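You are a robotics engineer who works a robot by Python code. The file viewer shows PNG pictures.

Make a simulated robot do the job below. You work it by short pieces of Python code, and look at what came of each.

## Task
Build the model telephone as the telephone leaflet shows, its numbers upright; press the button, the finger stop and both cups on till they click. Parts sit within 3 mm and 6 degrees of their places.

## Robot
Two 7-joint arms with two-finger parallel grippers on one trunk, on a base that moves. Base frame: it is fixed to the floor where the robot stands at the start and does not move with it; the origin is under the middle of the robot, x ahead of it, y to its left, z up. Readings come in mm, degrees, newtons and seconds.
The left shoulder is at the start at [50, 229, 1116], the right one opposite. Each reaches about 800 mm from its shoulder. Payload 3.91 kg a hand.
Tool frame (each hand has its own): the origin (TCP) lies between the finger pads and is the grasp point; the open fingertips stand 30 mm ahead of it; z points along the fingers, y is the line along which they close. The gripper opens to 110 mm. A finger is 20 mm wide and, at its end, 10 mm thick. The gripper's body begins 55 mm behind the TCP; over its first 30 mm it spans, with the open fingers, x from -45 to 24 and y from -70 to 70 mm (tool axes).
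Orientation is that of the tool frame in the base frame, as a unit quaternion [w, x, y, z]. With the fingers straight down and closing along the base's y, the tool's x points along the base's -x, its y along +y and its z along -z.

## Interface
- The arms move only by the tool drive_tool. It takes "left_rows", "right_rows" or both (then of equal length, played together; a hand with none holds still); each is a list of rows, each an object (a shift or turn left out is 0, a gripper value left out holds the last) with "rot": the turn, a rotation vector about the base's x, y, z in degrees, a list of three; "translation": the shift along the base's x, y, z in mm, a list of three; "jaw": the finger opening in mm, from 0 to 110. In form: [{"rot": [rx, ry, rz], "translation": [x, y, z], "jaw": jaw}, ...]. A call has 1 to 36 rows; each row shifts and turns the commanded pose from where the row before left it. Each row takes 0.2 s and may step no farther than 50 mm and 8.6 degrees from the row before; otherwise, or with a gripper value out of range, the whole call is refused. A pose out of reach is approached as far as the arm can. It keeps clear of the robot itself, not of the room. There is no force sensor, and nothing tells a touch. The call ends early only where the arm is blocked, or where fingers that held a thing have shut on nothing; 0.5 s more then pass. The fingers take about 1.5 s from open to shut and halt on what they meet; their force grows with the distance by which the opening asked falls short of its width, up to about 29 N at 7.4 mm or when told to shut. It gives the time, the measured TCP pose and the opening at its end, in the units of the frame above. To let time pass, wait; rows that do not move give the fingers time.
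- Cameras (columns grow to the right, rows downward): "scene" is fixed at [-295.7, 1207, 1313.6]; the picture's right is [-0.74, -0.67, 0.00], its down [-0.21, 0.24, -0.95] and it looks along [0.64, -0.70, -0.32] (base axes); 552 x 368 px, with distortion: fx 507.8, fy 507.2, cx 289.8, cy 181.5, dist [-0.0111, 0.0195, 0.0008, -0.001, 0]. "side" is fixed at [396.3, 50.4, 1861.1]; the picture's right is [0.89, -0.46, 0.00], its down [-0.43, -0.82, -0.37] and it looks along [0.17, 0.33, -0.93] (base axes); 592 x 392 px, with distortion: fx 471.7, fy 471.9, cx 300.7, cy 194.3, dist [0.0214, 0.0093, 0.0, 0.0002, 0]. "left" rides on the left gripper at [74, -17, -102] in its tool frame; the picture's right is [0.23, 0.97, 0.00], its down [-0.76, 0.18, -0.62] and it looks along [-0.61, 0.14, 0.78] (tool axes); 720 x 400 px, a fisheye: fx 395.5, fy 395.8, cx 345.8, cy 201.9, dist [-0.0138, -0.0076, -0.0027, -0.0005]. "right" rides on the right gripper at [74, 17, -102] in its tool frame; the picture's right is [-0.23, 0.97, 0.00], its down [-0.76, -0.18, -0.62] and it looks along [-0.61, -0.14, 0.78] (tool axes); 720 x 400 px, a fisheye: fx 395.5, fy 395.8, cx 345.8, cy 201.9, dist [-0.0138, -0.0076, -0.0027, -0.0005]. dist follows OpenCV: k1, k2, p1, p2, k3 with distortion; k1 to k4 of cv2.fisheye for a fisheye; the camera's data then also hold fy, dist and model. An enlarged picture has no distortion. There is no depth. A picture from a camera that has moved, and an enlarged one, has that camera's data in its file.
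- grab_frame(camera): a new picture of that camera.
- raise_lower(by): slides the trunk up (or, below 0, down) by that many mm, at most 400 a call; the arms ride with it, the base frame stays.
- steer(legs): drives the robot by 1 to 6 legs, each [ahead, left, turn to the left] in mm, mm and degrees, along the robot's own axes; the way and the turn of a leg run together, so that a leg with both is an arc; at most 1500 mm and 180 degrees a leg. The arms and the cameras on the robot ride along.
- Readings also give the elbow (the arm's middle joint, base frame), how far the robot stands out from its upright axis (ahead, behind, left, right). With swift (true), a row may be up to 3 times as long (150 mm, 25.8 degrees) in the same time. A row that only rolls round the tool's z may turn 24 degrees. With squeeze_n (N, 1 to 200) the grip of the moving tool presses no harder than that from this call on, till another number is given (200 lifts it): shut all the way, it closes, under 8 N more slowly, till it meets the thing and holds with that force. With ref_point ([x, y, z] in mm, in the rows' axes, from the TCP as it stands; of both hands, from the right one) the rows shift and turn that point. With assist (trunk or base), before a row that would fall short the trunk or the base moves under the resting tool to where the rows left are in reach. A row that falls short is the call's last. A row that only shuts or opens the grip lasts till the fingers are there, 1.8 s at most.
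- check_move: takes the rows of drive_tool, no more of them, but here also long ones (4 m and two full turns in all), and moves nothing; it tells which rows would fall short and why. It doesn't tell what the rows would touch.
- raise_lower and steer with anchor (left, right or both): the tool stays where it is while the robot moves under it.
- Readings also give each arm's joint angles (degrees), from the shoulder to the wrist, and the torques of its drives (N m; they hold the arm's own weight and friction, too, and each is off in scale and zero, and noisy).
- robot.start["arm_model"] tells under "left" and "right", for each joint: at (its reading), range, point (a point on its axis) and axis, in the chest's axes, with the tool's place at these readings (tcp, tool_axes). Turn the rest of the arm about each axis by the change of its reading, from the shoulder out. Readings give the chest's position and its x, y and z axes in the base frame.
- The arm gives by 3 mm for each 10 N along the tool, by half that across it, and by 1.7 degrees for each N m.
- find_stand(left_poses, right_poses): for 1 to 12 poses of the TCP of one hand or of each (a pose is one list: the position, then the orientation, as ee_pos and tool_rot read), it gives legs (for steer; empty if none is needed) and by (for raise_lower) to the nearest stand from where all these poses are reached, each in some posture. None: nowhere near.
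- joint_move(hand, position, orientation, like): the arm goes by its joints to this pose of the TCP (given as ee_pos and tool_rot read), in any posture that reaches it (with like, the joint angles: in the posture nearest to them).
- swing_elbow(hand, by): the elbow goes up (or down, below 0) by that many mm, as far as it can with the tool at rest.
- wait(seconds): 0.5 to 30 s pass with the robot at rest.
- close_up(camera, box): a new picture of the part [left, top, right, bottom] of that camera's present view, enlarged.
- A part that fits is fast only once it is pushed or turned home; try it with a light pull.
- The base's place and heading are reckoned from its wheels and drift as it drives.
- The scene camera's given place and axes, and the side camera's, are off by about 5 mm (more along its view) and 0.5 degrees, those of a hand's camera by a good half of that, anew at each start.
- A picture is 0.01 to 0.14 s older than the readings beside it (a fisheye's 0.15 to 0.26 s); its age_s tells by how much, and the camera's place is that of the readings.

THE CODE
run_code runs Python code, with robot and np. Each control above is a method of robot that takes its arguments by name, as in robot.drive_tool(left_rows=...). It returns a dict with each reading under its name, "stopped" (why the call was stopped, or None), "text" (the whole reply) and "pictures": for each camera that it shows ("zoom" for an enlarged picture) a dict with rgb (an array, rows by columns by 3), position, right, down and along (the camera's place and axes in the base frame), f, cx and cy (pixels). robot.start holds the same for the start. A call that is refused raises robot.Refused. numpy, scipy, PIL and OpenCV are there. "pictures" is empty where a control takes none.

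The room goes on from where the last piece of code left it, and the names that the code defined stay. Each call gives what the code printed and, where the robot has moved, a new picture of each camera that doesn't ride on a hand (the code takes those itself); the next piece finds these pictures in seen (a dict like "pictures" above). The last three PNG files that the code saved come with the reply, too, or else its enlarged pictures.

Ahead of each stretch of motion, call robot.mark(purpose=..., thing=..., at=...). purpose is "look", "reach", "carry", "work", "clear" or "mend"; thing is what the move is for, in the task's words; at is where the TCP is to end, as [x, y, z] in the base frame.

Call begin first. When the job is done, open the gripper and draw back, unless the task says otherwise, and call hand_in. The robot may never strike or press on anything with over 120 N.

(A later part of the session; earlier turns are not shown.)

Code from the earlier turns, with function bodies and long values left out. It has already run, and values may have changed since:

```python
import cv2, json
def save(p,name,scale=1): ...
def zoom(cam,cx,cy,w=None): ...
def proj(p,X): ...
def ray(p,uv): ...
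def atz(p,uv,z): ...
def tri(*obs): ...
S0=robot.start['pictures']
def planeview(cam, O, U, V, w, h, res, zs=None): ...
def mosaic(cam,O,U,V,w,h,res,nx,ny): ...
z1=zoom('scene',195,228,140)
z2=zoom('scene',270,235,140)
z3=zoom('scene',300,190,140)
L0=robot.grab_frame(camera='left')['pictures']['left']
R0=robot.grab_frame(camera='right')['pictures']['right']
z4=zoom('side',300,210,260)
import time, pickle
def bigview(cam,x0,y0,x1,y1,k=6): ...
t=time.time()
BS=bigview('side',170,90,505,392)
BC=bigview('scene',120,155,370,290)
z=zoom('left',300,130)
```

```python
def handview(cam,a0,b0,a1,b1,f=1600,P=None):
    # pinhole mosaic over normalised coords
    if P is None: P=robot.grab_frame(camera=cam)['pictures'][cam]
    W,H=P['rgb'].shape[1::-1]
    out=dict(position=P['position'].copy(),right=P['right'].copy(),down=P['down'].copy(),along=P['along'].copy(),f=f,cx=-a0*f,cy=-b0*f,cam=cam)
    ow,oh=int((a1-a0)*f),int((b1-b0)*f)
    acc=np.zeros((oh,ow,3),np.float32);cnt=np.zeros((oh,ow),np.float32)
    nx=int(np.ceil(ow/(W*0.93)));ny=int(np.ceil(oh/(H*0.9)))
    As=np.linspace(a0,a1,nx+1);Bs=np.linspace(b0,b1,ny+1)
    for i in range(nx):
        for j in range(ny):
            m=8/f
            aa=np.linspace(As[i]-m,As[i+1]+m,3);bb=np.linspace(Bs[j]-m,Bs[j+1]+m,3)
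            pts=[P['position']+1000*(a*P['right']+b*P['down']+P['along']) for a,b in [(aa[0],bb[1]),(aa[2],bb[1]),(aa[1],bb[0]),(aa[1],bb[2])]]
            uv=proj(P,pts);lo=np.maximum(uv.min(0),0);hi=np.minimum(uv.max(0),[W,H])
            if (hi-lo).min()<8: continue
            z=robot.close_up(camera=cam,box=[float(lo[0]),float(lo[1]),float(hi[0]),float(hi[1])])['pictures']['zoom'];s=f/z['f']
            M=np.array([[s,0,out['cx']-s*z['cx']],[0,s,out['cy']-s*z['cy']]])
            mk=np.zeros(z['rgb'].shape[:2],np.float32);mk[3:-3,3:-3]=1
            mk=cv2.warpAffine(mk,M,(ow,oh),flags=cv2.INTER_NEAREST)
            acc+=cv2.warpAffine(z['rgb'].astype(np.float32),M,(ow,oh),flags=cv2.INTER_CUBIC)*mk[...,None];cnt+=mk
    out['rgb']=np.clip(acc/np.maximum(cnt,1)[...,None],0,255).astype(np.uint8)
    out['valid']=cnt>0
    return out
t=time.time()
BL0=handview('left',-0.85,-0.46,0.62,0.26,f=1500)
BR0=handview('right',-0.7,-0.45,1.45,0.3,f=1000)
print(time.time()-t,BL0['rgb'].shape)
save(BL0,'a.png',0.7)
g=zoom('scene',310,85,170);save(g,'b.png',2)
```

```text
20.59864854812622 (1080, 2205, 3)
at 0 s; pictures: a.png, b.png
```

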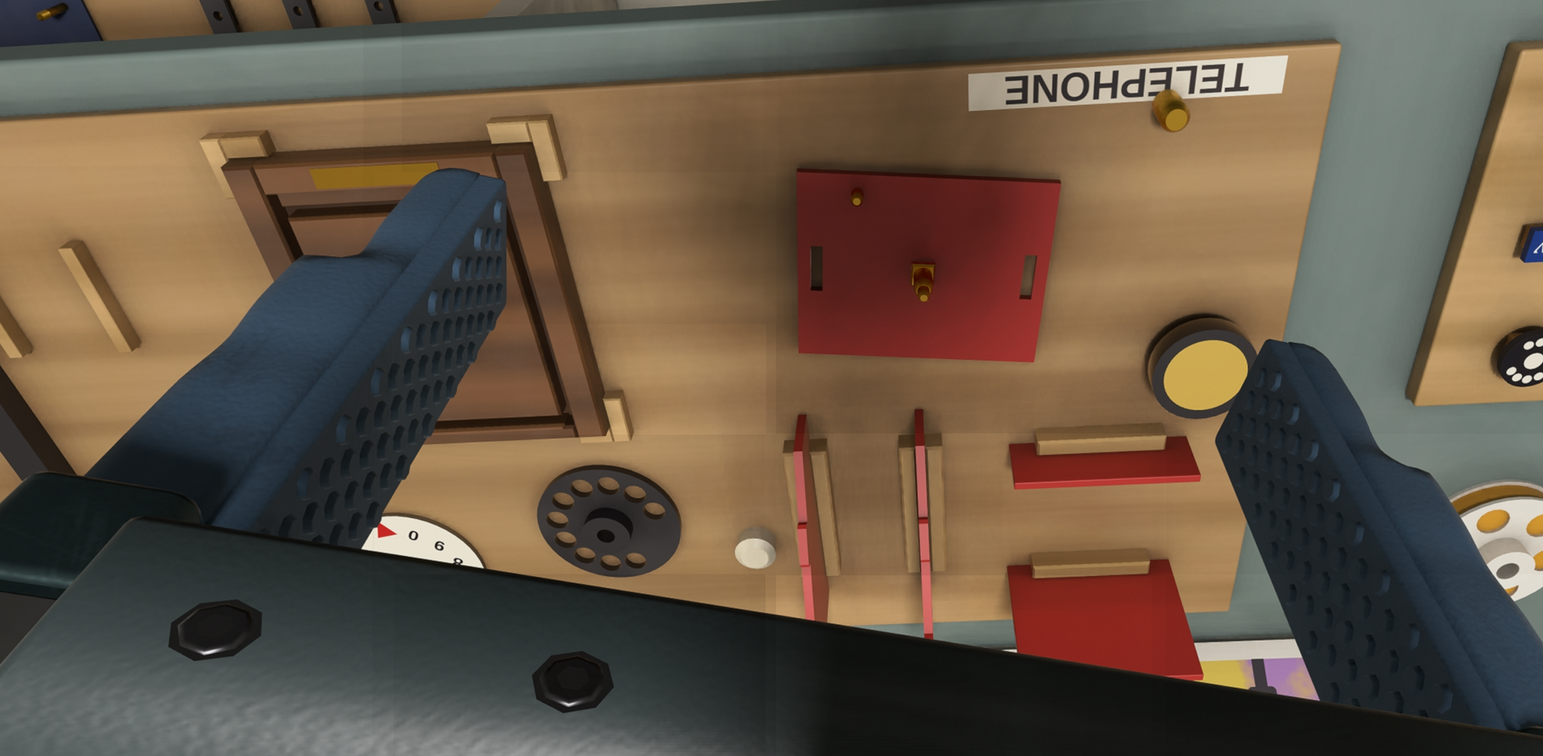

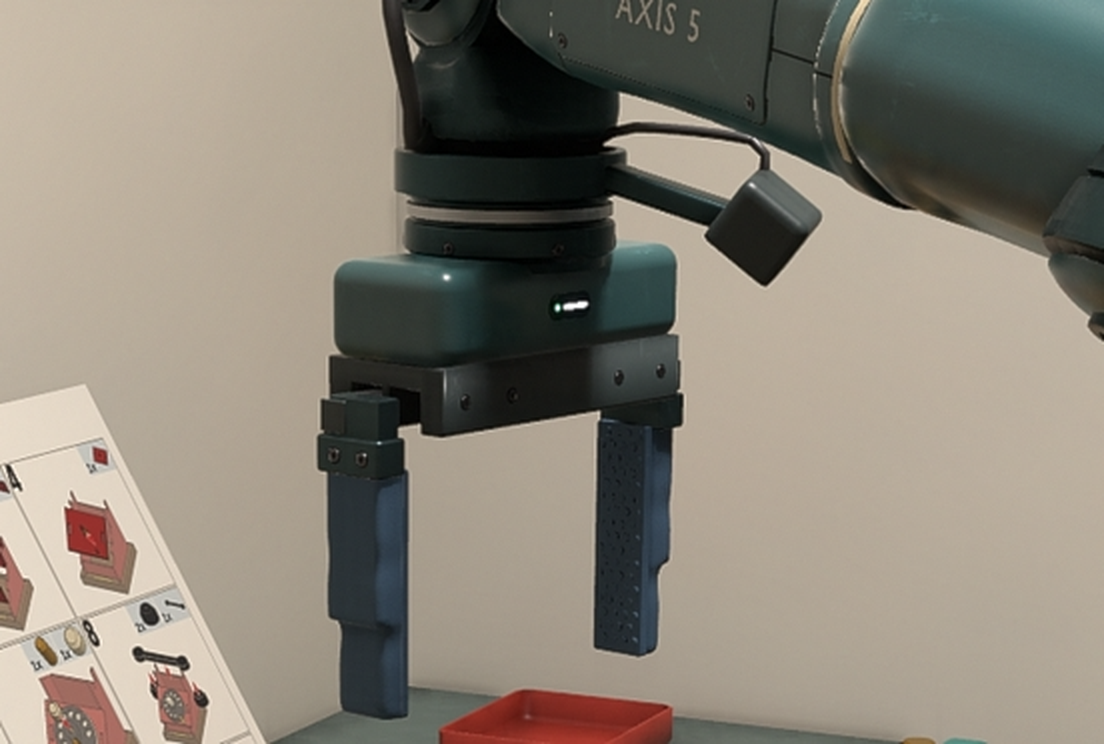

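```python
from scipy.spatial.transform import Rotation as Rot, Slerp
from scipy.optimize import least_squares
def T_(p=(0,0,0),rv=(0,0,0)):
    T=np.eye(4);T[:3,:3]=Rot.from_rotvec(np.array(rv,float),degrees=True).as_matrix();T[:3,3]=p;return T
def D_(d): return T_(d[:3],d[3:6])
def vec(T): return np.r_[T[:3,3],Rot.from_matrix(T[:3,:3]).as_rotvec(degrees=True)]
inv=np.linalg.inv
def xf(T,X): return np.asarray(X,float)@T[:3,:3].T+T[:3,3]
def camT(p):
    T=np.eye(4);R=np.c_[p['right'],p['down'],p['along']];u,s,v=np.linalg.svd(R);T[:3,:3]=u@v;T[:3,3]=p['position'];return T
def withT(p,T):
    q=dict(p);q['position']=T[:3,3].copy();q['right'],q['down'],q['along']=T[:3,0].copy(),T[:3,1].copy(),T[:3,2].copy();return q
C={'pFL':((787,595),(179.5,348),(1060,183)),'pFR':((945,492),(271,464),(797,172)),'pBR':((772,444),(374,393),(799,353)),'pBL':((606,542),(280,278),(1034,362)),
'bFL':((1098,381),(354,594),(529,153)),'bFR':((1208,289),(486,730),(222,167)),'bBR':((944,242),(643,581),None),'bBL':((815,329),(510,450),(608,435)),
'tBL':((53,582),None,(1229,610)),'tFL':((750,762),None,(1340,43)),'tBR':((965,65),(1172,782),None),
'cup1':((486,576),(209,196),(1206,373)),'cup2':((1165,95),(934,880),None),'hub':((708,300),(593,404),(606,536)),'stop':((797,620),(105,326),(1176,119)),'disc':((784,234),(742,498),None),
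'peg1':((970,121),(903,689),None),'peg2':((1239,160),(738,867),None),'post':((777,462),(273,358),(923,297)),'pin':((894,489),(258,427),(857,201)),'button':(None,(535,313),(755,554)),
'bwTL':((185,364),(341,38),None),'bwTR':((335,291),(427,115),None),'fwTL':((373,528),(258,148),(1200,476)),'fwTR':((512,443),(342,231),(1014,484)),
'w1F':((624,412),(359,293),(920,418)),'w2F':((698,365),(416,347),(798,452)),'w1T':((378,204),(482,132),None),'w2T':((460,165),(544,187),None)}
views0=[BC,BS,BL0];sc=[1,0.6,0.7]
names=list(C)
X0=np.array([tri(*[(views0[i],np.array(C[n][i])/sc[i]) for i in range(3) if C[n][i]])[0] for n in names])
def res(x):
    r=[];X=x[18:].reshape(-1,3)
    for i in range(3):
        d=x[6*i:6*i+6];v=withT(views0[i],camT(views0[i])@D_(d))
        idx=[k for k,n in enumerate(names) if C[n][i]]
        r+=list(((proj(v,X[idx])*sc[i]-np.array([C[names[k]][i] for k in idx]))/1.0).ravel())
        k=1 if i<2 else 0.55
        r+=list(d/(k*np.array([3,3,6,.3,.3,.3])))
    return np.array(r)
s=least_squares(res,np.r_[np.zeros(18),X0.ravel()],loss='soft_l1',f_scale=2)
print(s.x[:18].reshape(3,6));X=dict(zip(names,s.x[18:].reshape(-1,3)))
CAL={'scene':s.x[0:6],'side':s.x[6:12],'left':s.x[12:18],'right':np.zeros(6)}
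vs=[withT(views0[i],camT(views0[i])@D_(s.x[6*i:6*i+6])) for i in range(3)]
for n in names: print(n,X[n],[np.round(proj(vs[i],X[n])[0]*sc[i]-C[n][i],1).tolist() for i in range(3) if C[n][i]])
```

```text
[[ 3.28  2.96 -1.38 -0.07 -0.2  -0.02]
 [ 1.5   0.33  6.91  0.17  0.2   0.08]
 [ 0.34  1.25 -2.49  0.09 -0.11  0.19]]
pFL [432.21 527.42 809.77] [[-0.8, -0.4], [-0.0, 0.8], [-0.0, -0.5]]
pFR [451.38 424.25 809.34] [[-0.5, -0.5], [0.5, 2.4], [0.9, -0.2]]
pBR [533.48 438.93 809.94] [[0.0, -0.3], [0.7, -0.3], [0.3, -0.6]]
pBL [514.23 542.85 809.95] [[-0.6, -0.7], [0.9, 0.3], [0.4, -1.4]]
bFL [461.52 322.13 821.19] [[-1.3, 0.2], [-0.0, -3.3], [-1.8, -1.6]]
bFR [494.26 207.58 820.92] [[1.0, -0.0], [0.2, 0.0], [0.5, 0.5]]
bBR [623.99 243.63 821.18] [[-0.6, -0.2], [-0.3, 0.7]]
bBL [590.78 359.43 820.53] [[-0.7, 0.5], [-1.5, 0.3], [-1.1, 0.5]]
tBL [645.04 696.68 806.26] [[-0.4, -0.5], [-0.2, -1.1]]
tFL [359.08 613.19 805.75] [[0.6, 0.3], [0.2, 0.7]]
tBR [850.7  -11.53 803.99] [[-0.5, -0.1], [-0.2, 0.5]]
cup1 [494.88 612.94 827.5 ] [[0.8, 0.7], [-0.5, 0.4], [0.2, 2.6]]
cup2 [684.83   8.71 825.47] [[0.1, 0.0], [0.1, -0.1]]
hub [655.44 362.52 818.27] [[0.3, -0.2], [0.5, 0.1], [0.6, -0.1]]
stop [394.1  558.04 824.36] [[0.0, 0.1], [-0.7, 1.0], [0.1, 0.7]]
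disc [710.68 264.1  809.43] [[-0.2, -0.1], [-0.1, 0.3]]
peg1 [730.4  111.5  825.56] [[0.7, 0.2], [0.3, -0.7]]
peg2 [587.34  68.25 825.86] [[0.5, 0.1], [0.2, -0.5]]
post [482.92 483.02 831.92] [[0.4, 0.1], [0.3, 0.1], [0.4, 0.3]]
pin [454.4  449.22 818.05] [[-0.3, -0.1], [-0.1, 0.7], [0.2, 0.0]]
button [652.56 437.19 817.  ] [[0.0, 1.0], [0.5, 0.5]]
bwTL [617.78 649.76 885.72] [[0.7, 0.4], [0.4, -1.8]]
bwTR [640.1  568.52 885.52] [[-0.8, -0.4], [-0.4, 1.9]]
fwTL [540.53 627.33 836.92] [[0.4, -0.0], [0.9, -2.2], [0.0, -0.8]]
fwTR [563.88 545.63 836.4 ] [[0.0, -0.3], [0.3, -4.0], [-0.6, -1.6]]
w1F [552.31 498.33 836.52] [[2.3, 2.1], [-0.9, -1.7], [-0.5, 26.4]]
w2F [568.47 446.   836.57] [[0.4, 0.3], [0.0, -1.3], [-0.4, -0.1]]
w1T [660.9  530.86 906.44] [[-0.3, -0.2], [-0.2, 0.6]]
w2T [676.94 477.77 905.93] [[-0.6, -0.3], [-0.3, 1.1]]
at 0 s; pictures: none, as the robot has not moved
```

```python
def cal(p,cam=None):
    cam=cam or p['cam']; q=withT(p,camT(p)@D_(CAL[cam]));q['cam']=cam;return q
def ortho(v,T,x0,x1,y0,y1,res,grid=10):
    # view of plane z=0 of frame T ; x right, y up
    xs,ys=np.meshgrid(x0+np.arange(int((x1-x0)*res))/res,y1-np.arange(int((y1-y0)*res))/res)
    X=xf(T,np.c_[xs.ravel(),ys.ravel(),np.zeros(xs.size)])
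    uv=proj(v,X).reshape(xs.shape+(2,)).astype(np.float32)
    im=cv2.remap(v['rgb'],uv[...,0],uv[...,1],cv2.INTER_CUBIC)
    im=(255*(im/255.)**0.7).astype(np.uint8)
    if grid:
        for x in np.arange(np.ceil(x0/grid)*grid,x1,grid):
            for y in np.arange(np.ceil(y0/grid)*grid,y1,grid):
                cv2.circle(im,(int(round((x-x0)*res)),int(round((y1-y)*res))),1,(0,255,255),-1)
            cv2.putText(im,'%g'%x,(int((x-x0)*res)-8,12),0,0.38,(255,255,255),1)
        for y in np.arange(np.ceil(y0/grid)*grid,y1,grid): cv2.putText(im,'%g'%y,(0,int((y1-y)*res)+4),0,0.38,(255,255,255),1)
    return im
def hcat(*ims):
    h=max(i.shape[0] for i in ims);return np.hstack([np.pad(i,((0,h-i.shape[0]),(0,4),(0,0))) for i in ims])
def vcat(*ims):
    w=max(i.shape[1] for i in ims);return np.vstack([np.pad(i,((0,4),(0,w-i.shape[1]),(0,0))) for i in ims])
def crop(v,X,r,size=380,gam=0.7):
    c=proj(v,X)[0];d=(np.array(X)-v['position'])@v['along'];s=size/(2*r*v['f']/d)
    M=np.array([[s,0,size/2-s*c[0]],[0,s,size/2-s*c[1]]])
    q=dict(v);q['rgb']=(255*(cv2.warpAffine(v['rgb'],M,(size,size),flags=cv2.INTER_CUBIC)/255.)**gam).astype(np.uint8)
    q['f']=v['f']*s;q['cx']=s*v['cx']+M[0,2];q['cy']=s*v['cy']+M[1,2];return q
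vC,vS,vL=cal(BC),cal(BS),cal(BL0)
bc=(X['bFL']+X['bFR']+X['bBR']+X['bBL'])/4
Tb=T_(bc,(0,0,16.1));print(bc)
a=ortho(vS,Tb,-80,80,-72,72,6)
Tw=T_([X['w1F'][0],X['w1F'][1],805.5],(0,0,16.7))@T_((0,2,0),(90,0,0))
b=ortho(vC,Tw,-10,125,-8,110,7)
save(a,'a.png');save(b,'b.png')
row=lambda v:hcat(*[crop(v,X[n]-[0,0,dz],r,300)['rgb'] for n,dz,r in [('post',12,20),('pin',4,12),('stop',9,18),('button',5,18),('hub',5,22)]])
save(vcat(row(vC),row(vS),row(vL),row(cal(BR0))),'c.png')
```

```text
[542.64 283.19 820.96]
at 0 s; pictures: a.png, b.png, c.png
```

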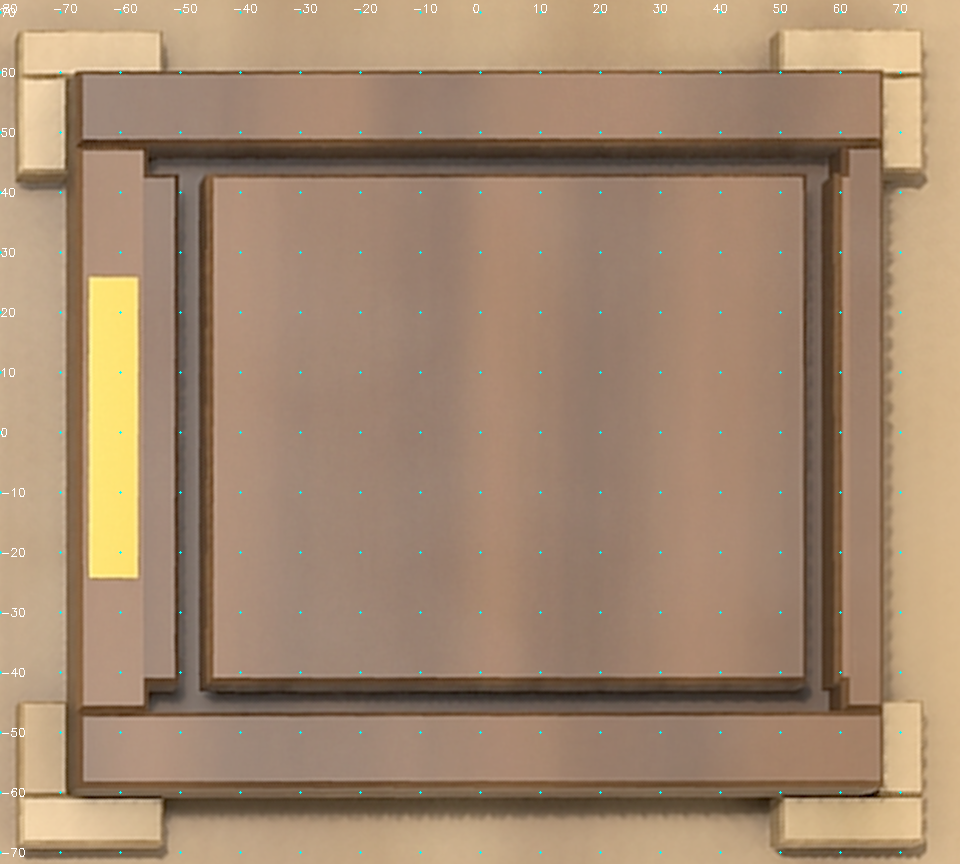

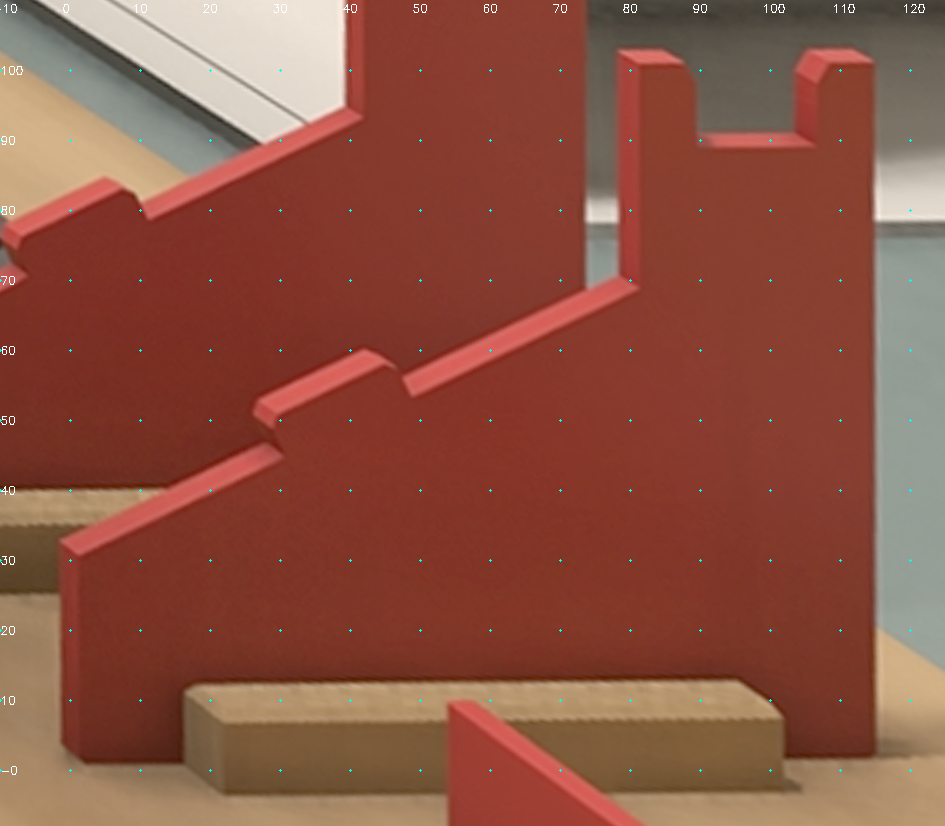

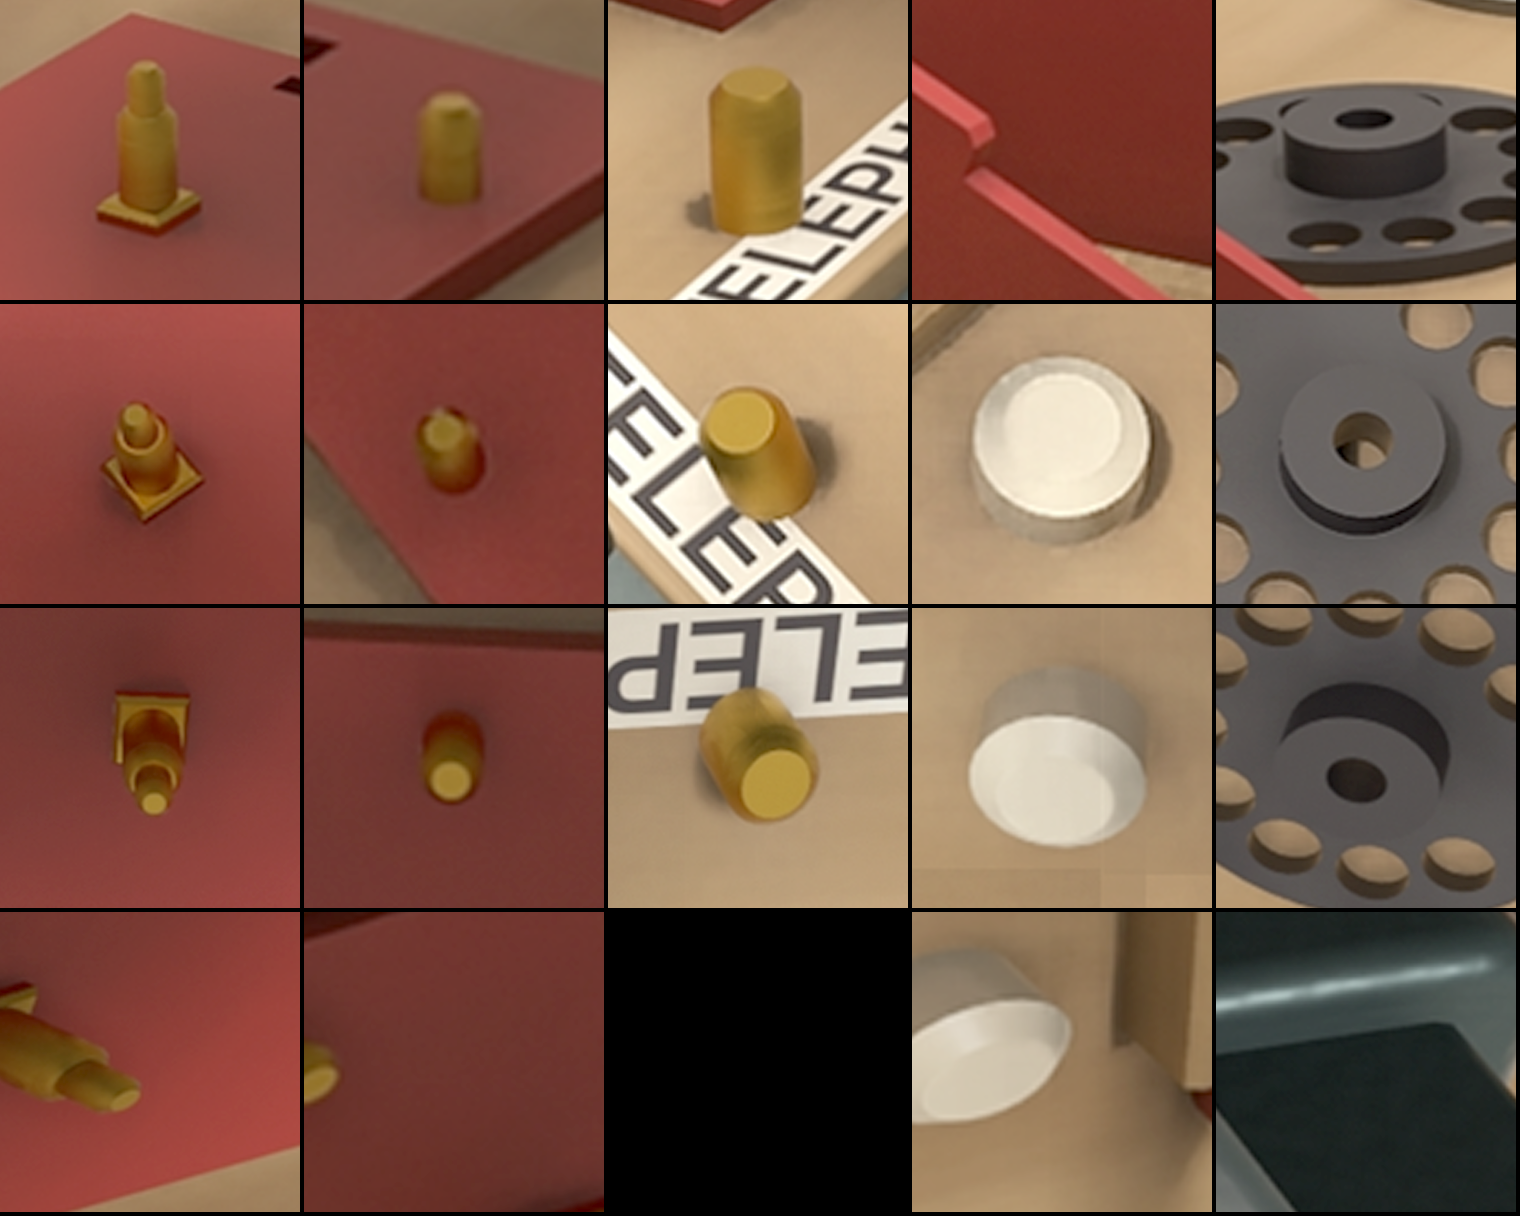

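```python
LIB=r'''
def ring(loop,z): return np.c_[np.array(loop,float),np.full(len(loop),float(z))]
def rect(x0,x1,y0,y1): return [(x0,y0),(x1,y0),(x1,y1),(x0,y1)]
def loft(rings,holes=(),T=None,edges=True):
    f=(lambda r:xf(T,r)) if T is not None else (lambda r:r)
    return dict(t='loft',rings=[f(r) for r in rings],holes=[[f(r) for r in h] for h in holes],edges=edges)
def prism(loop,z0,z1,holes=(),T=None,edges=True): return loft([ring(loop,z0),ring(loop,z1)],[[ring(h,z0),ring(h,z1)] for h in holes],T,edges)
def box(x0,x1,y0,y1,z0,z1,**k): return prism(rect(x0,x1,y0,y1),z0,z1,**k)
def rev(prof,c=(0,0),edges=True): return dict(t='rev',prof=np.array(prof,float),c=np.array([c[0],c[1],0.]),edges=edges)
def circ(r,z,c=(0,0)): return rev([(r,z)],c)
def lines(pts,closed=True): return dict(t='lines',pts=np.array(pts,float),closed=closed,edges=True)
def elements(prims,cam):
    A=[];B=[];Cs=[]
    for p in prims:
        if not p['edges']: continue
        if p['t']=='loft':
            for rs in [p['rings']]+p['holes']:
                for i,r in enumerate(rs):
                    A.append(r);B.append(np.roll(r,-1,0))
                    if i: A.append(rs[i-1]);B.append(r)
        elif p['t']=='lines':
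            r=p['pts']
            if p['closed']: A.append(r);B.append(np.roll(r,-1,0))
            else: A.append(r[:-1]);B.append(r[1:])
        else:
            pr=p['prof'];c=cam-p['c'];rho=np.hypot(c[0],c[1]);ph=np.arctan2(c[1],c[0])
            for i,(r,z) in enumerate(pr):
                Cs.append((p['c'][0],p['c'][1],z,r))
                if i:
                    r0,z0=pr[i-1];dz=z-z0
                    k=(r0+(r-r0)*(c[2]-z0)/dz)/max(rho,1e-6) if abs(dz)>1e-6 else 9
                    for sg in (-1,1):
                        if abs(k)<1:
                            a=ph+sg*np.arccos(k);u=np.array([np.cos(a),np.sin(a),0])
                            A.append([p['c']+r0*u+[0,0,z0]]);B.append([p['c']+r*u+[0,0,z]])
                        else: A.append([p['c']+[0,0,z0]]);B.append([p['c']+[0,0,z0+1e-3]])
    return (np.vstack(A) if A else np.zeros((0,3))),(np.vstack(B) if B else np.zeros((0,3))),np.array(Cs).reshape(-1,4)
def plan_samples(E,step=1.5):
    A,B,Cs=E;ei=[];tt=[]
    for i,L in enumerate(np.linalg.norm(B-A,axis=1)):
        if L<1.8: continue
        n=int(max(1,min((L-1.4)/step,40)));ei+=[i]*n;tt+=list((0.7+(np.arange(n)+.5)/n*(L-1.4))/L)
    for i,c in enumerate(Cs):
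        n=int(max(10,min(2*np.pi*c[3]/step,90)));ei+=[len(A)+i]*n;tt+=list(np.arange(n)/n*2*np.pi)
    return np.array(ei,int),np.array(tt)
def eval_samples(E,ei,tt):
    A,B,Cs=E;P=np.zeros((len(ei),3));Tn=np.zeros((len(ei),3));m=ei<len(A)
    d=B[ei[m]]-A[ei[m]];P[m]=A[ei[m]]+d*tt[m,None];Tn[m]=d/np.linalg.norm(d,axis=1,keepdims=True)
    c=Cs[ei[~m]-len(A)];a=tt[~m]
    P[~m]=c[:,:3]+c[:,3:]*np.c_[np.cos(a),np.sin(a),0*a];Tn[~m]=np.c_[-np.sin(a),np.cos(a),0*a]
    return P,Tn
def faces(prims):
    F=[]
    for p in prims:
        if p['t']=='rev':
            if len(p['prof'])<2: continue
            a=np.arange(20)/20*2*np.pi
            rs=[p['c']+np.c_[r*np.cos(a),r*np.sin(a),0*a+z] for r,z in p['prof']];hs=[]
        elif p['t']=='loft': rs=p['rings'];hs=p['holes']
        else: continue
        F.append([rs[0]]+[h[0] for h in hs]);F.append([rs[-1]]+[h[-1] for h in hs])
        for q in [rs]+hs:
            for i in range(1,len(q)):
                n=len(q[i])
                for j in range(n): F.append([np.array([q[i-1][j],q[i-1][(j+1)%n],q[i][(j+1)%n],q[i][j]])])
    return F
def hidden(F,cam,P,eps=0.25):
    h=np.zeros(len(P),bool)
    if not F or not len(P): return h
    d=cam-P;L=np.linalg.norm(d,axis=1);d=d/L[:,None]
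    al=np.vstack([f[0] for f in F]);c=(al.max(0)+al.min(0))/2;R=np.linalg.norm(al-c,axis=1).max()
    near=np.where(np.linalg.norm(np.cross(c-P,d),axis=1)<R+1)[0]
    if not len(near): return h
    P=P[near];d=d[near];L=L[near];hh=np.zeros(len(P),bool)
    for f in F:
        o=f[0];o1=np.roll(o,-1,0);n=np.array([(o[:,1]*o1[:,2]-o[:,2]*o1[:,1]).sum(),(o[:,2]*o1[:,0]-o[:,0]*o1[:,2]).sum(),(o[:,0]*o1[:,1]-o[:,1]*o1[:,0]).sum()]);nn=np.sqrt(n@n)
        if nn<1e-6: continue
        n/=nn;den=d@n;t=((o[0]-P)@n)/np.where(abs(den)<1e-9,1e-9,den)
        idx=np.where((t>eps)&(t<L)&~hh)[0]
        if not len(idx): continue
        ax=[i for i in range(3) if i!=np.argmax(abs(n))]
        Q=(P[idx]+d[idx]*t[idx,None])[:,ax];o2=o[:,ax]
        k=((Q>=o2.min(0))&(Q<=o2.max(0))).all(1)
        if not k.any(): continue
        Q=Q[k];idx=idx[k]
        a=np.vstack([l[:,ax] for l in f]);b=np.vstack([np.roll(l[:,ax],-1,0) for l in f])
        cr=((a[None,:,1]>Q[:,1:])!=(b[None,:,1]>Q[:,1:]))&(Q[:,:1]<a[:,0]+(b[:,0]-a[:,0])*(Q[:,1:]-a[:,1])/(b[:,1]-a[:,1]+1e-12))
        hh[idx[cr.sum(1)%2==1]]=True
    h[near]=hh
    return h
def visible_samples(v,name,scene,G_,step=1.5):
    m,T=scene[name];cam=xf(inv(T),v['position']);E=elements(m(G_),cam);ei,tt=plan_samples(E,step)
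    P,Tn=eval_samples(E,ei,tt);Pw=xf(T,P);uv=proj(v,Pw);H,W=v['rgb'].shape[:2]
    ok=(uv[:,0]>8)&(uv[:,0]<W-9)&(uv[:,1]>8)&(uv[:,1]<H-9)&((Pw-v['position'])@v['along']>20)
    if 'valid' in v:
        if 'valid_e' not in v: v['valid_e']=cv2.erode(v['valid'].astype(np.uint8),np.ones((15,15)))>0
        if v['valid_e'].shape==(H,W): ok[ok]=v['valid_e'][uv[ok,1].astype(int),uv[ok,0].astype(int)]
    for n2,(m2,T2) in scene.items():
        if not ok.any(): break
        Ti=inv(T2);ok[ok]=~hidden(faces(m2(G_)),xf(Ti,v['position']),xf(Ti,Pw[ok]),0.25 if n2==name else 1.5)
    return ei[ok],tt[ok]
def find_edges(v,Pw,Tw,rng_mm,thr=2.0):
    uv=proj(v,Pw);t=proj(v,Pw+0.2*Tw)-uv;t/=np.linalg.norm(t,axis=1,keepdims=True)+1e-9;n=np.c_[-t[:,1],t[:,0]]
    ppm=v['f']/np.median((Pw-v['position'])@v['along']);R=max(rng_mm*ppm,2.0)
    if 'fl' not in v or v['fl'].shape!=v['rgb'].shape: v['fl']=cv2.GaussianBlur((255*(v['rgb']/255.)**0.8).astype(np.float32),(0,0),0.8)
    s=np.arange(-np.ceil(R)-1.5,np.ceil(R)+1.6,0.5);prof=0
    for k in (-2,-1,0,1,2):
        q=(uv[:,None]+n[:,None]*s[None,:,None]+t[:,None]*k*max(0.8,ppm*0.2)).astype(np.float32)
        prof=prof+cv2.remap(v['fl'],q[...,0],q[...,1],cv2.INTER_LINEAR,borderMode=cv2.BORDER_REPLICATE)/5
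    g=np.linalg.norm(prof[:,2:]-prof[:,:-2],axis=2);s=s[1:-1]
    pk=(g[:,1:-1]>=g[:,:-2])&(g[:,1:-1]>g[:,2:])&(g[:,1:-1]>thr)&(g[:,1:-1]>0.25*g.max(1,keepdims=True))
    scv=pk*np.sqrt(g[:,1:-1])*np.exp(-0.5*(s[1:-1]/(0.7*R))**2)
    j=scv.argmax(1)+1;i=np.arange(len(j));ok=scv.max(1)>0
    a,b,c=g[i,j-1],g[i,j],g[i,j+1];off=s[j]+0.25*np.clip((a-c)/(a-2*b+c-1e-9),-1,1)
    return uv+n*off[:,None],n,ok,np.minimum(b/12,1)**0.7,ppm
def overlay(v,scene,names=None,G_=None,col=(0,255,0),step=1.0):
    im=v['rgb'].copy();v={k:x for k,x in v.items() if k not in('valid','valid_e')}
    for n in names or scene:
        m,T=scene[n];g=G_ or G
        if not any(p['edges'] for p in m(g)): continue
        ei,tt=visible_samples(v,n,scene,g,step)
        if not len(ei): continue
        P,_=eval_samples(elements(m(g),xf(inv(T),v['position'])),ei,tt)
        for u in proj(v,xf(T,P)): cv2.circle(im,(int(u[0]*16),int(u[1]*16)),8,col,-1,cv2.LINE_AA,4)
    return im
RX90=T_((0,0,0),(90,0,0))
def m_side(g):
    L=g['wL'];a=np.radians(g['slope']);u=np.array([np.cos(a),np.sin(a)]);n=np.array([-u[1],u[0]]);o=np.array([0,g['wF']])
    t0,t1,th=g['tabc']-g['tabl']/2,g['tabc']+g['tabl']/2,g['tabh'];H=g['wH'];n0,n1=g['nc']-g['nw']/2,g['nc']+g['nw']/2
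    pts=[(0,0),(L,0),(L,H),(n1+1.8,H),(n1,H-2.5),(n1,g['nz']),(n0,g['nz']),(n0,H-2.5),(n0-1.8,H),(g['wU'],H),o+u*g['wU']/u[0],o+t1*u,o+t1*u+(th-2)*n,o+(t1-1.5)*u+th*n,o+(t0+1.5)*u+th*n,o+t0*u+(th-2)*n,o+t0*u,o]
    return [prism([(p[0]-L/2,p[1]) for p in pts],-g['wT']/2,g['wT']/2,T=RX90)]
def m_back(g): return [box(-g['wT']/2,g['wT']/2,-g['bwL']/2,g['bwL']/2,0,g['bwH'])]
def m_front(g): return [box(-g['wT']/2,g['wT']/2,-g['bwL']/2,g['bwL']/2,0,g['fwH'])]
def cbox(x0,x1,y0,y1,z0,z1,ch,cz):
    return loft([ring(rect(x0,x1,y0,y1),z0),ring(rect(x0,x1,y0,y1),z1-cz),ring(rect(x0+ch[0],x1-ch[1],y0+ch[2],y1-ch[3]),z1)])
def m_base(g):
    X,Y,H,z0=g['bX'],g['bY'],g['bH'],g['bz0'];w=g['gw']/2;c=g['gc'];cz=g['gcz'];gy=g['gy']
    P=[box(-X,X,-Y,Y,0,z0),cbox(-X,X,gy+w,Y,z0,H,(0,0,c,0),cz),cbox(-X,X,-Y,-gy-w,z0,H,(0,0,0,c),cz),
      cbox(g['gf']+w,g['gb']-w,-gy+w,gy-w,z0,H,(c,c,c,c),cz),cbox(-X,g['g0'],-gy-w,gy+w,z0,H,(0,c,0,0),cz),cbox(g['g1'],X,-gy-w,gy+w,z0,H,(c,0,0,0),cz),
      cbox(g['g0']-c,g['gf']-w,-gy+w,gy-w,z0,H,(0,c,c,c),cz),cbox(g['gb']+w,g['g1']+c,-gy+w,gy-w,z0,H,(c,0,c,c),cz)]
    for p in P: p['edges']=False
    Ls=[lines(ring(rect(-X,X,-Y,Y),H)),lines(ring(rect(g['lx0'],g['lx1'],-g['ly'],g['ly']),H+.1))]
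    for d,z in((c,H),(0,H-cz),(0,z0)):
        Ls.append(lines(ring(rect(g['gf']+w+d,g['gb']-w-d,-gy+w+d,gy-w-d),z)))
        h=[(g['gf']-w-d,gy-w-d),(g['g0']-d,gy-w-d),(g['g0']-d,gy+w+d),(g['g1']+d,gy+w+d),(g['g1']+d,gy-w-d),(g['gb']+w+d,gy-w-d)]
        Ls.append(lines(ring(h+[(x,-y) for x,y in h[::-1]],z)))
    return P+Ls
def m_plate(g):
    t=g['pT'];sl=[rect(g['sx']-g['sl']/2,g['sx']+g['sl']/2,s*g['sy']-g['sw']/2,s*g['sy']+g['sw']/2) for s in(-1,1)];q=g['sq']/2
    return [prism(rect(g['px0'],g['px1'],-g['pY'],g['pY']),0,t,sl),cbox(-q,q,-q,q,t,t+g['sqh'],(.6,)*4,.8),
      rev([(g['por'],t+g['sqh']),(g['por'],t+g['poh']-1.5),(g['por']-1,t+g['poh'])]),rev([(g['pir'],t+g['poh']),(g['pir'],t+g['poH']-1.5),(g['pir']-1,t+g['poH'])]),
      rev([(g['pir'],t),(g['pir'],t+g['piH']-1.5),(g['pir']-1,t+g['piH'])],(g['pix'],g['piy']))]
def m_disc(g):
    q=g['dq']/2;a=np.radians(g['tra']);u=np.array([np.cos(a),np.sin(a)]);n=np.array([-u[1],u[0]])
    return [rev([(g['dR'],0),(g['dR'],g['dT'])]),lines(ring(rect(-q,q,-q,q),g['dT'])),lines(ring([u*g['tr1'],u*g['tr0']+n*g['trw'],u*g['tr0']-n*g['trw']],g['dT']))]
def m_wheel(g):
    hs=[circ(g['hr'],g['whT'],(g['hR']*np.cos(a),g['hR']*np.sin(a))) for a in np.radians((np.arange(10)-4.5)*g['hs'])]
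    return [rev([(g['whR'],0),(g['whR'],g['whT'])]),rev([(g['hubR'],g['whT']),(g['hubR'],g['hubH'])]),circ(g['bore'],g['hubH'])]+hs
def m_button(g): return [rev([(g['buR'],0),(g['buR'],g['buh']),(g['bur'],g['buH'])])]
def m_stop(g): return [rev([(g['stR'],0),(g['stR'],g['sth']),(g['str'],g['stH'])])]
def m_cup(g): return [rev([(g['cr'],0),(g['cR'],g['ch']),(g['cR'],g['cH'])]),circ(g['cy'],g['cH']+.2)]
def m_bar(g):
    P=[];d=g['bd'];R=g['bR'];w=g['bw'];x=d-np.sqrt(R*R-w*w);H=g['barH']
    b=box(-x-1,x+1,-w,w,0,H,edges=False);P.append(b)
    for s in(-1,1):
        P+=[rev([(R,0),(R,H)],(s*d,0)),rev([(g['pgr'],H),(g['pgr'],H+g['pgH']-1.5),(g['pgr']-1,H+g['pgH'])],(s*d,0))]
        P+=[lines([(-x,s*w,z),(x,s*w,z)],False) for z in(0,H)]
    return P
def m_tray(g): return [box(-g['tX'],g['tX'],-g['tY'],g['tY'],-g['tT'],0,edges=False),lines(ring(rect(g['la0'],g['la1'],g['lb0'],g['lb1']),0.1))]
def m_rackS(g): return [box(-40,40,s*2.4,s*8.5,0,10.5,edges=False) for s in(-1,1)]
def m_rackB(g): return [box(s*2.4,s*8.5,-30,30,0,10.5,edges=False) for s in(-1,1)]
def m_grip(gap,mg=1.0):
    def m(g):
        P=[box(-45,24+mg,-72,72,-90,-55+mg,edges=False),rev([(40,-250),(40,-90)],edges=False)]
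        for s in(-1,1):
            P+=[box(-10-mg,10+mg,s*(gap/2+0.3),s*(gap/2+10+mg),0,30+mg,edges=False),box(-11-mg,11+mg,s*(gap/2+.3),s*(gap/2+15+mg),-56,5+mg,edges=False)]
        return P
    return m
'''
open('lib1.py','w').write(LIB);exec(LIB)
G=dict(wL=113,slope=25,wF=30,tabc=42.2,tabl=20,tabh=6,wH=100,nc=96.5,nw=17,nz=88,wU=80,wT=4,bwL=84.5,bwH=80,fwH=31,
bX=67,bY=59.2,bH=15.3,bz0=5,gw=4.6,gc=1,gcz=1.5,gy=45,gf=-47.6,gb=57.3,g0=-55,g1=60.2,lx0=-65,lx1=-57,ly=25,
pT=4,sx=0,sl=21.5,sy=45,sw=5.5,sq=10,sqh=2,px0=-41.8,px1=41.8,pY=52.6,por=4,poh=15,pir=2.5,poH=22,piH=8,pix=-34,piy=-28,
dq=10.8,dR=37,dT=3,tra=-140,tr0=24,tr1=33,trw=5,hr=5,whT=3,hR=26.5,hs=28,whR=35,hubR=12,hubH=12,bore=4.4,
buR=10,buh=9,bur=7,buH=12,stR=5.8,sth=17,str=4,stH=19,cr=16,cR=23,ch=11,cH=21,cy=18,bd=75,bR=21,bw=8,barH=12,pgr=4,pgH=9,
tX=149,tY=369,tT=6,la0=-143,la1=-127,lb0=230,lb1=350,Z=805.6)
def toolT(r,h):
    q=np.array(r[h+'_tool_rot'],float);T=np.eye(4);T[:3,:3]=Rot.from_quat(q[[1,2,3,0]]).as_matrix();T[:3,3]=r[h+'_ee_pos'];return T
yaw=lambda a,b:np.degrees(np.arctan2(*(b-a)[[1,0]]))
u17=np.array([np.cos(.29),np.sin(.29),0])
pc=(X['pFL']+X['pFR']+X['pBL']+X['pBR'])/4
tri_tip=atz(vS,(714/.6,541/.6),809);gapdir=(atz(vS,(610/.6,376/.6),809)+atz(vS,(554/.6,390/.6),809))/2
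XY={'base':(m_base,bc[0]-.2,bc[1]+.8,16.1),'s1':(m_side,*(X['w1F']+57.7*u17)[:2],16.7),'s2':(m_side,*(X['w2F']+57*u17)[:2],16.3),
'back':(m_back,*((X['bwTL']+X['bwTR'])/2)[:2],16),'front':(m_front,*((X['fwTL']+X['fwTR'])/2+1.5*u17)[:2],16),'plate':(m_plate,*pc[:2],yaw(X['pFL']+X['pFR'],X['pBL']+X['pBR'])),
'disc':(m_disc,*X['disc'][:2],yaw(X['disc'],tri_tip)+140),'wheel':(m_wheel,*X['hub'][:2],yaw(gapdir,X['hub'])),'button':(m_button,*X['button'][:2],0),'stop':(m_stop,*X['stop'][:2],0),
'cup1':(m_cup,*X['cup1'][:2],0),'cup2':(m_cup,*X['cup2'][:2],0),'bar':(m_bar,*((X['peg1']+X['peg2'])/2)[:2],yaw(X['peg2'],X['peg1'])),'tray':(m_tray,*((X['tFL']+X['tBR'])/2)[:2],16.2)}
SC={n:(m,T_((x,y,G['Z']),(0,0,a))) for n,(m,x,y,a) in XY.items()}
lab=[xf(inv(SC['tray'][1]),atz(vL,np.array(p)/.7,G['Z'])) for p in[(968,74),(1283,93)]];print(lab)
G.update(la0=lab[0][0],lb0=lab[0][1],la1=lab[1][0],lb1=lab[1][1])
for n in('s1','s2'):SC['rack'+n]=(m_rackS,SC[n][1].copy())
for n in('back','front'):SC['rack'+n]=(m_rackB,SC[n][1].copy())
for h in('left','right'):SC[h]=(m_grip(110,4),toolT(robot.start,h))
print({n:vec(T).round(1).tolist() for n,(m,T) in SC.items()})
t=time.time();save(overlay(vC,SC,step=2),'a.png');save(overlay(vS,SC,step=2)[:1600,100:1700],'b.png',0.8);print(time.time()-t)
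```

```text
[array([-145.91,  229.73,    0.  ]), array([-131.74,  350.4 ,    0.  ])]
{'base': [542.4, 284.0, 805.6, 0.0, 0.0, 16.1], 's1': [607.6, 514.8, 805.6, 0.0, 0.0, 16.7], 's2': [623.1, 462.3, 805.6, 0.0, 0.0, 16.3], 'back': [628.9, 609.1, 805.6, 0.0, 0.0, 16.0], 'front': [553.6, 586.9, 805.6, 0.0, 0.0, 16.0], 'plate': [482.8, 483.4, 805.6, 0.0, 0.0, 10.4], 'disc': [710.7, 264.1, 805.6, 0.0, 0.0, -12.0], 'wheel': [655.4, 362.5, 805.6, -0.0, -0.0, -98.5], 'button': [652.6, 437.2, 805.6, 0.0, 0.0, 0.0], 'stop': [394.1, 558.0, 805.6, 0.0, 0.0, 0.0], 'cup1': [494.9, 612.9, 805.6, 0.0, 0.0, 0.0], 'cup2': [684.8, 8.7, 805.6, 0.0, 0.0, 0.0], 'bar': [658.9, 89.9, 805.6, 0.0, 0.0, 16.8], 'tray': [604.9, 300.8, 805.6, 0.0, 0.0, 16.2], 'racks1': [607.6, 514.8, 805.6, 0.0, 0.0, 16.7], 'racks2': [623.1, 462.3, 805.6, 0.0, 0.0, 16.3], 'rackback': [628.9, 609.1, 805.6, 0.0, 0.0, 16.0], 'rackfront': [553.6, 586.9, 805.6, 0.0, 0.0, 16.0], 'left': [357.8, 442.5, 1108.4, -0.0, -179.9, -0.0], 'right': [283.5, 52.5, 1055.1, 0.2, -179.9, -0.0]}
2.0487148761749268
at 0 s; pictures: a.png, b.png
```

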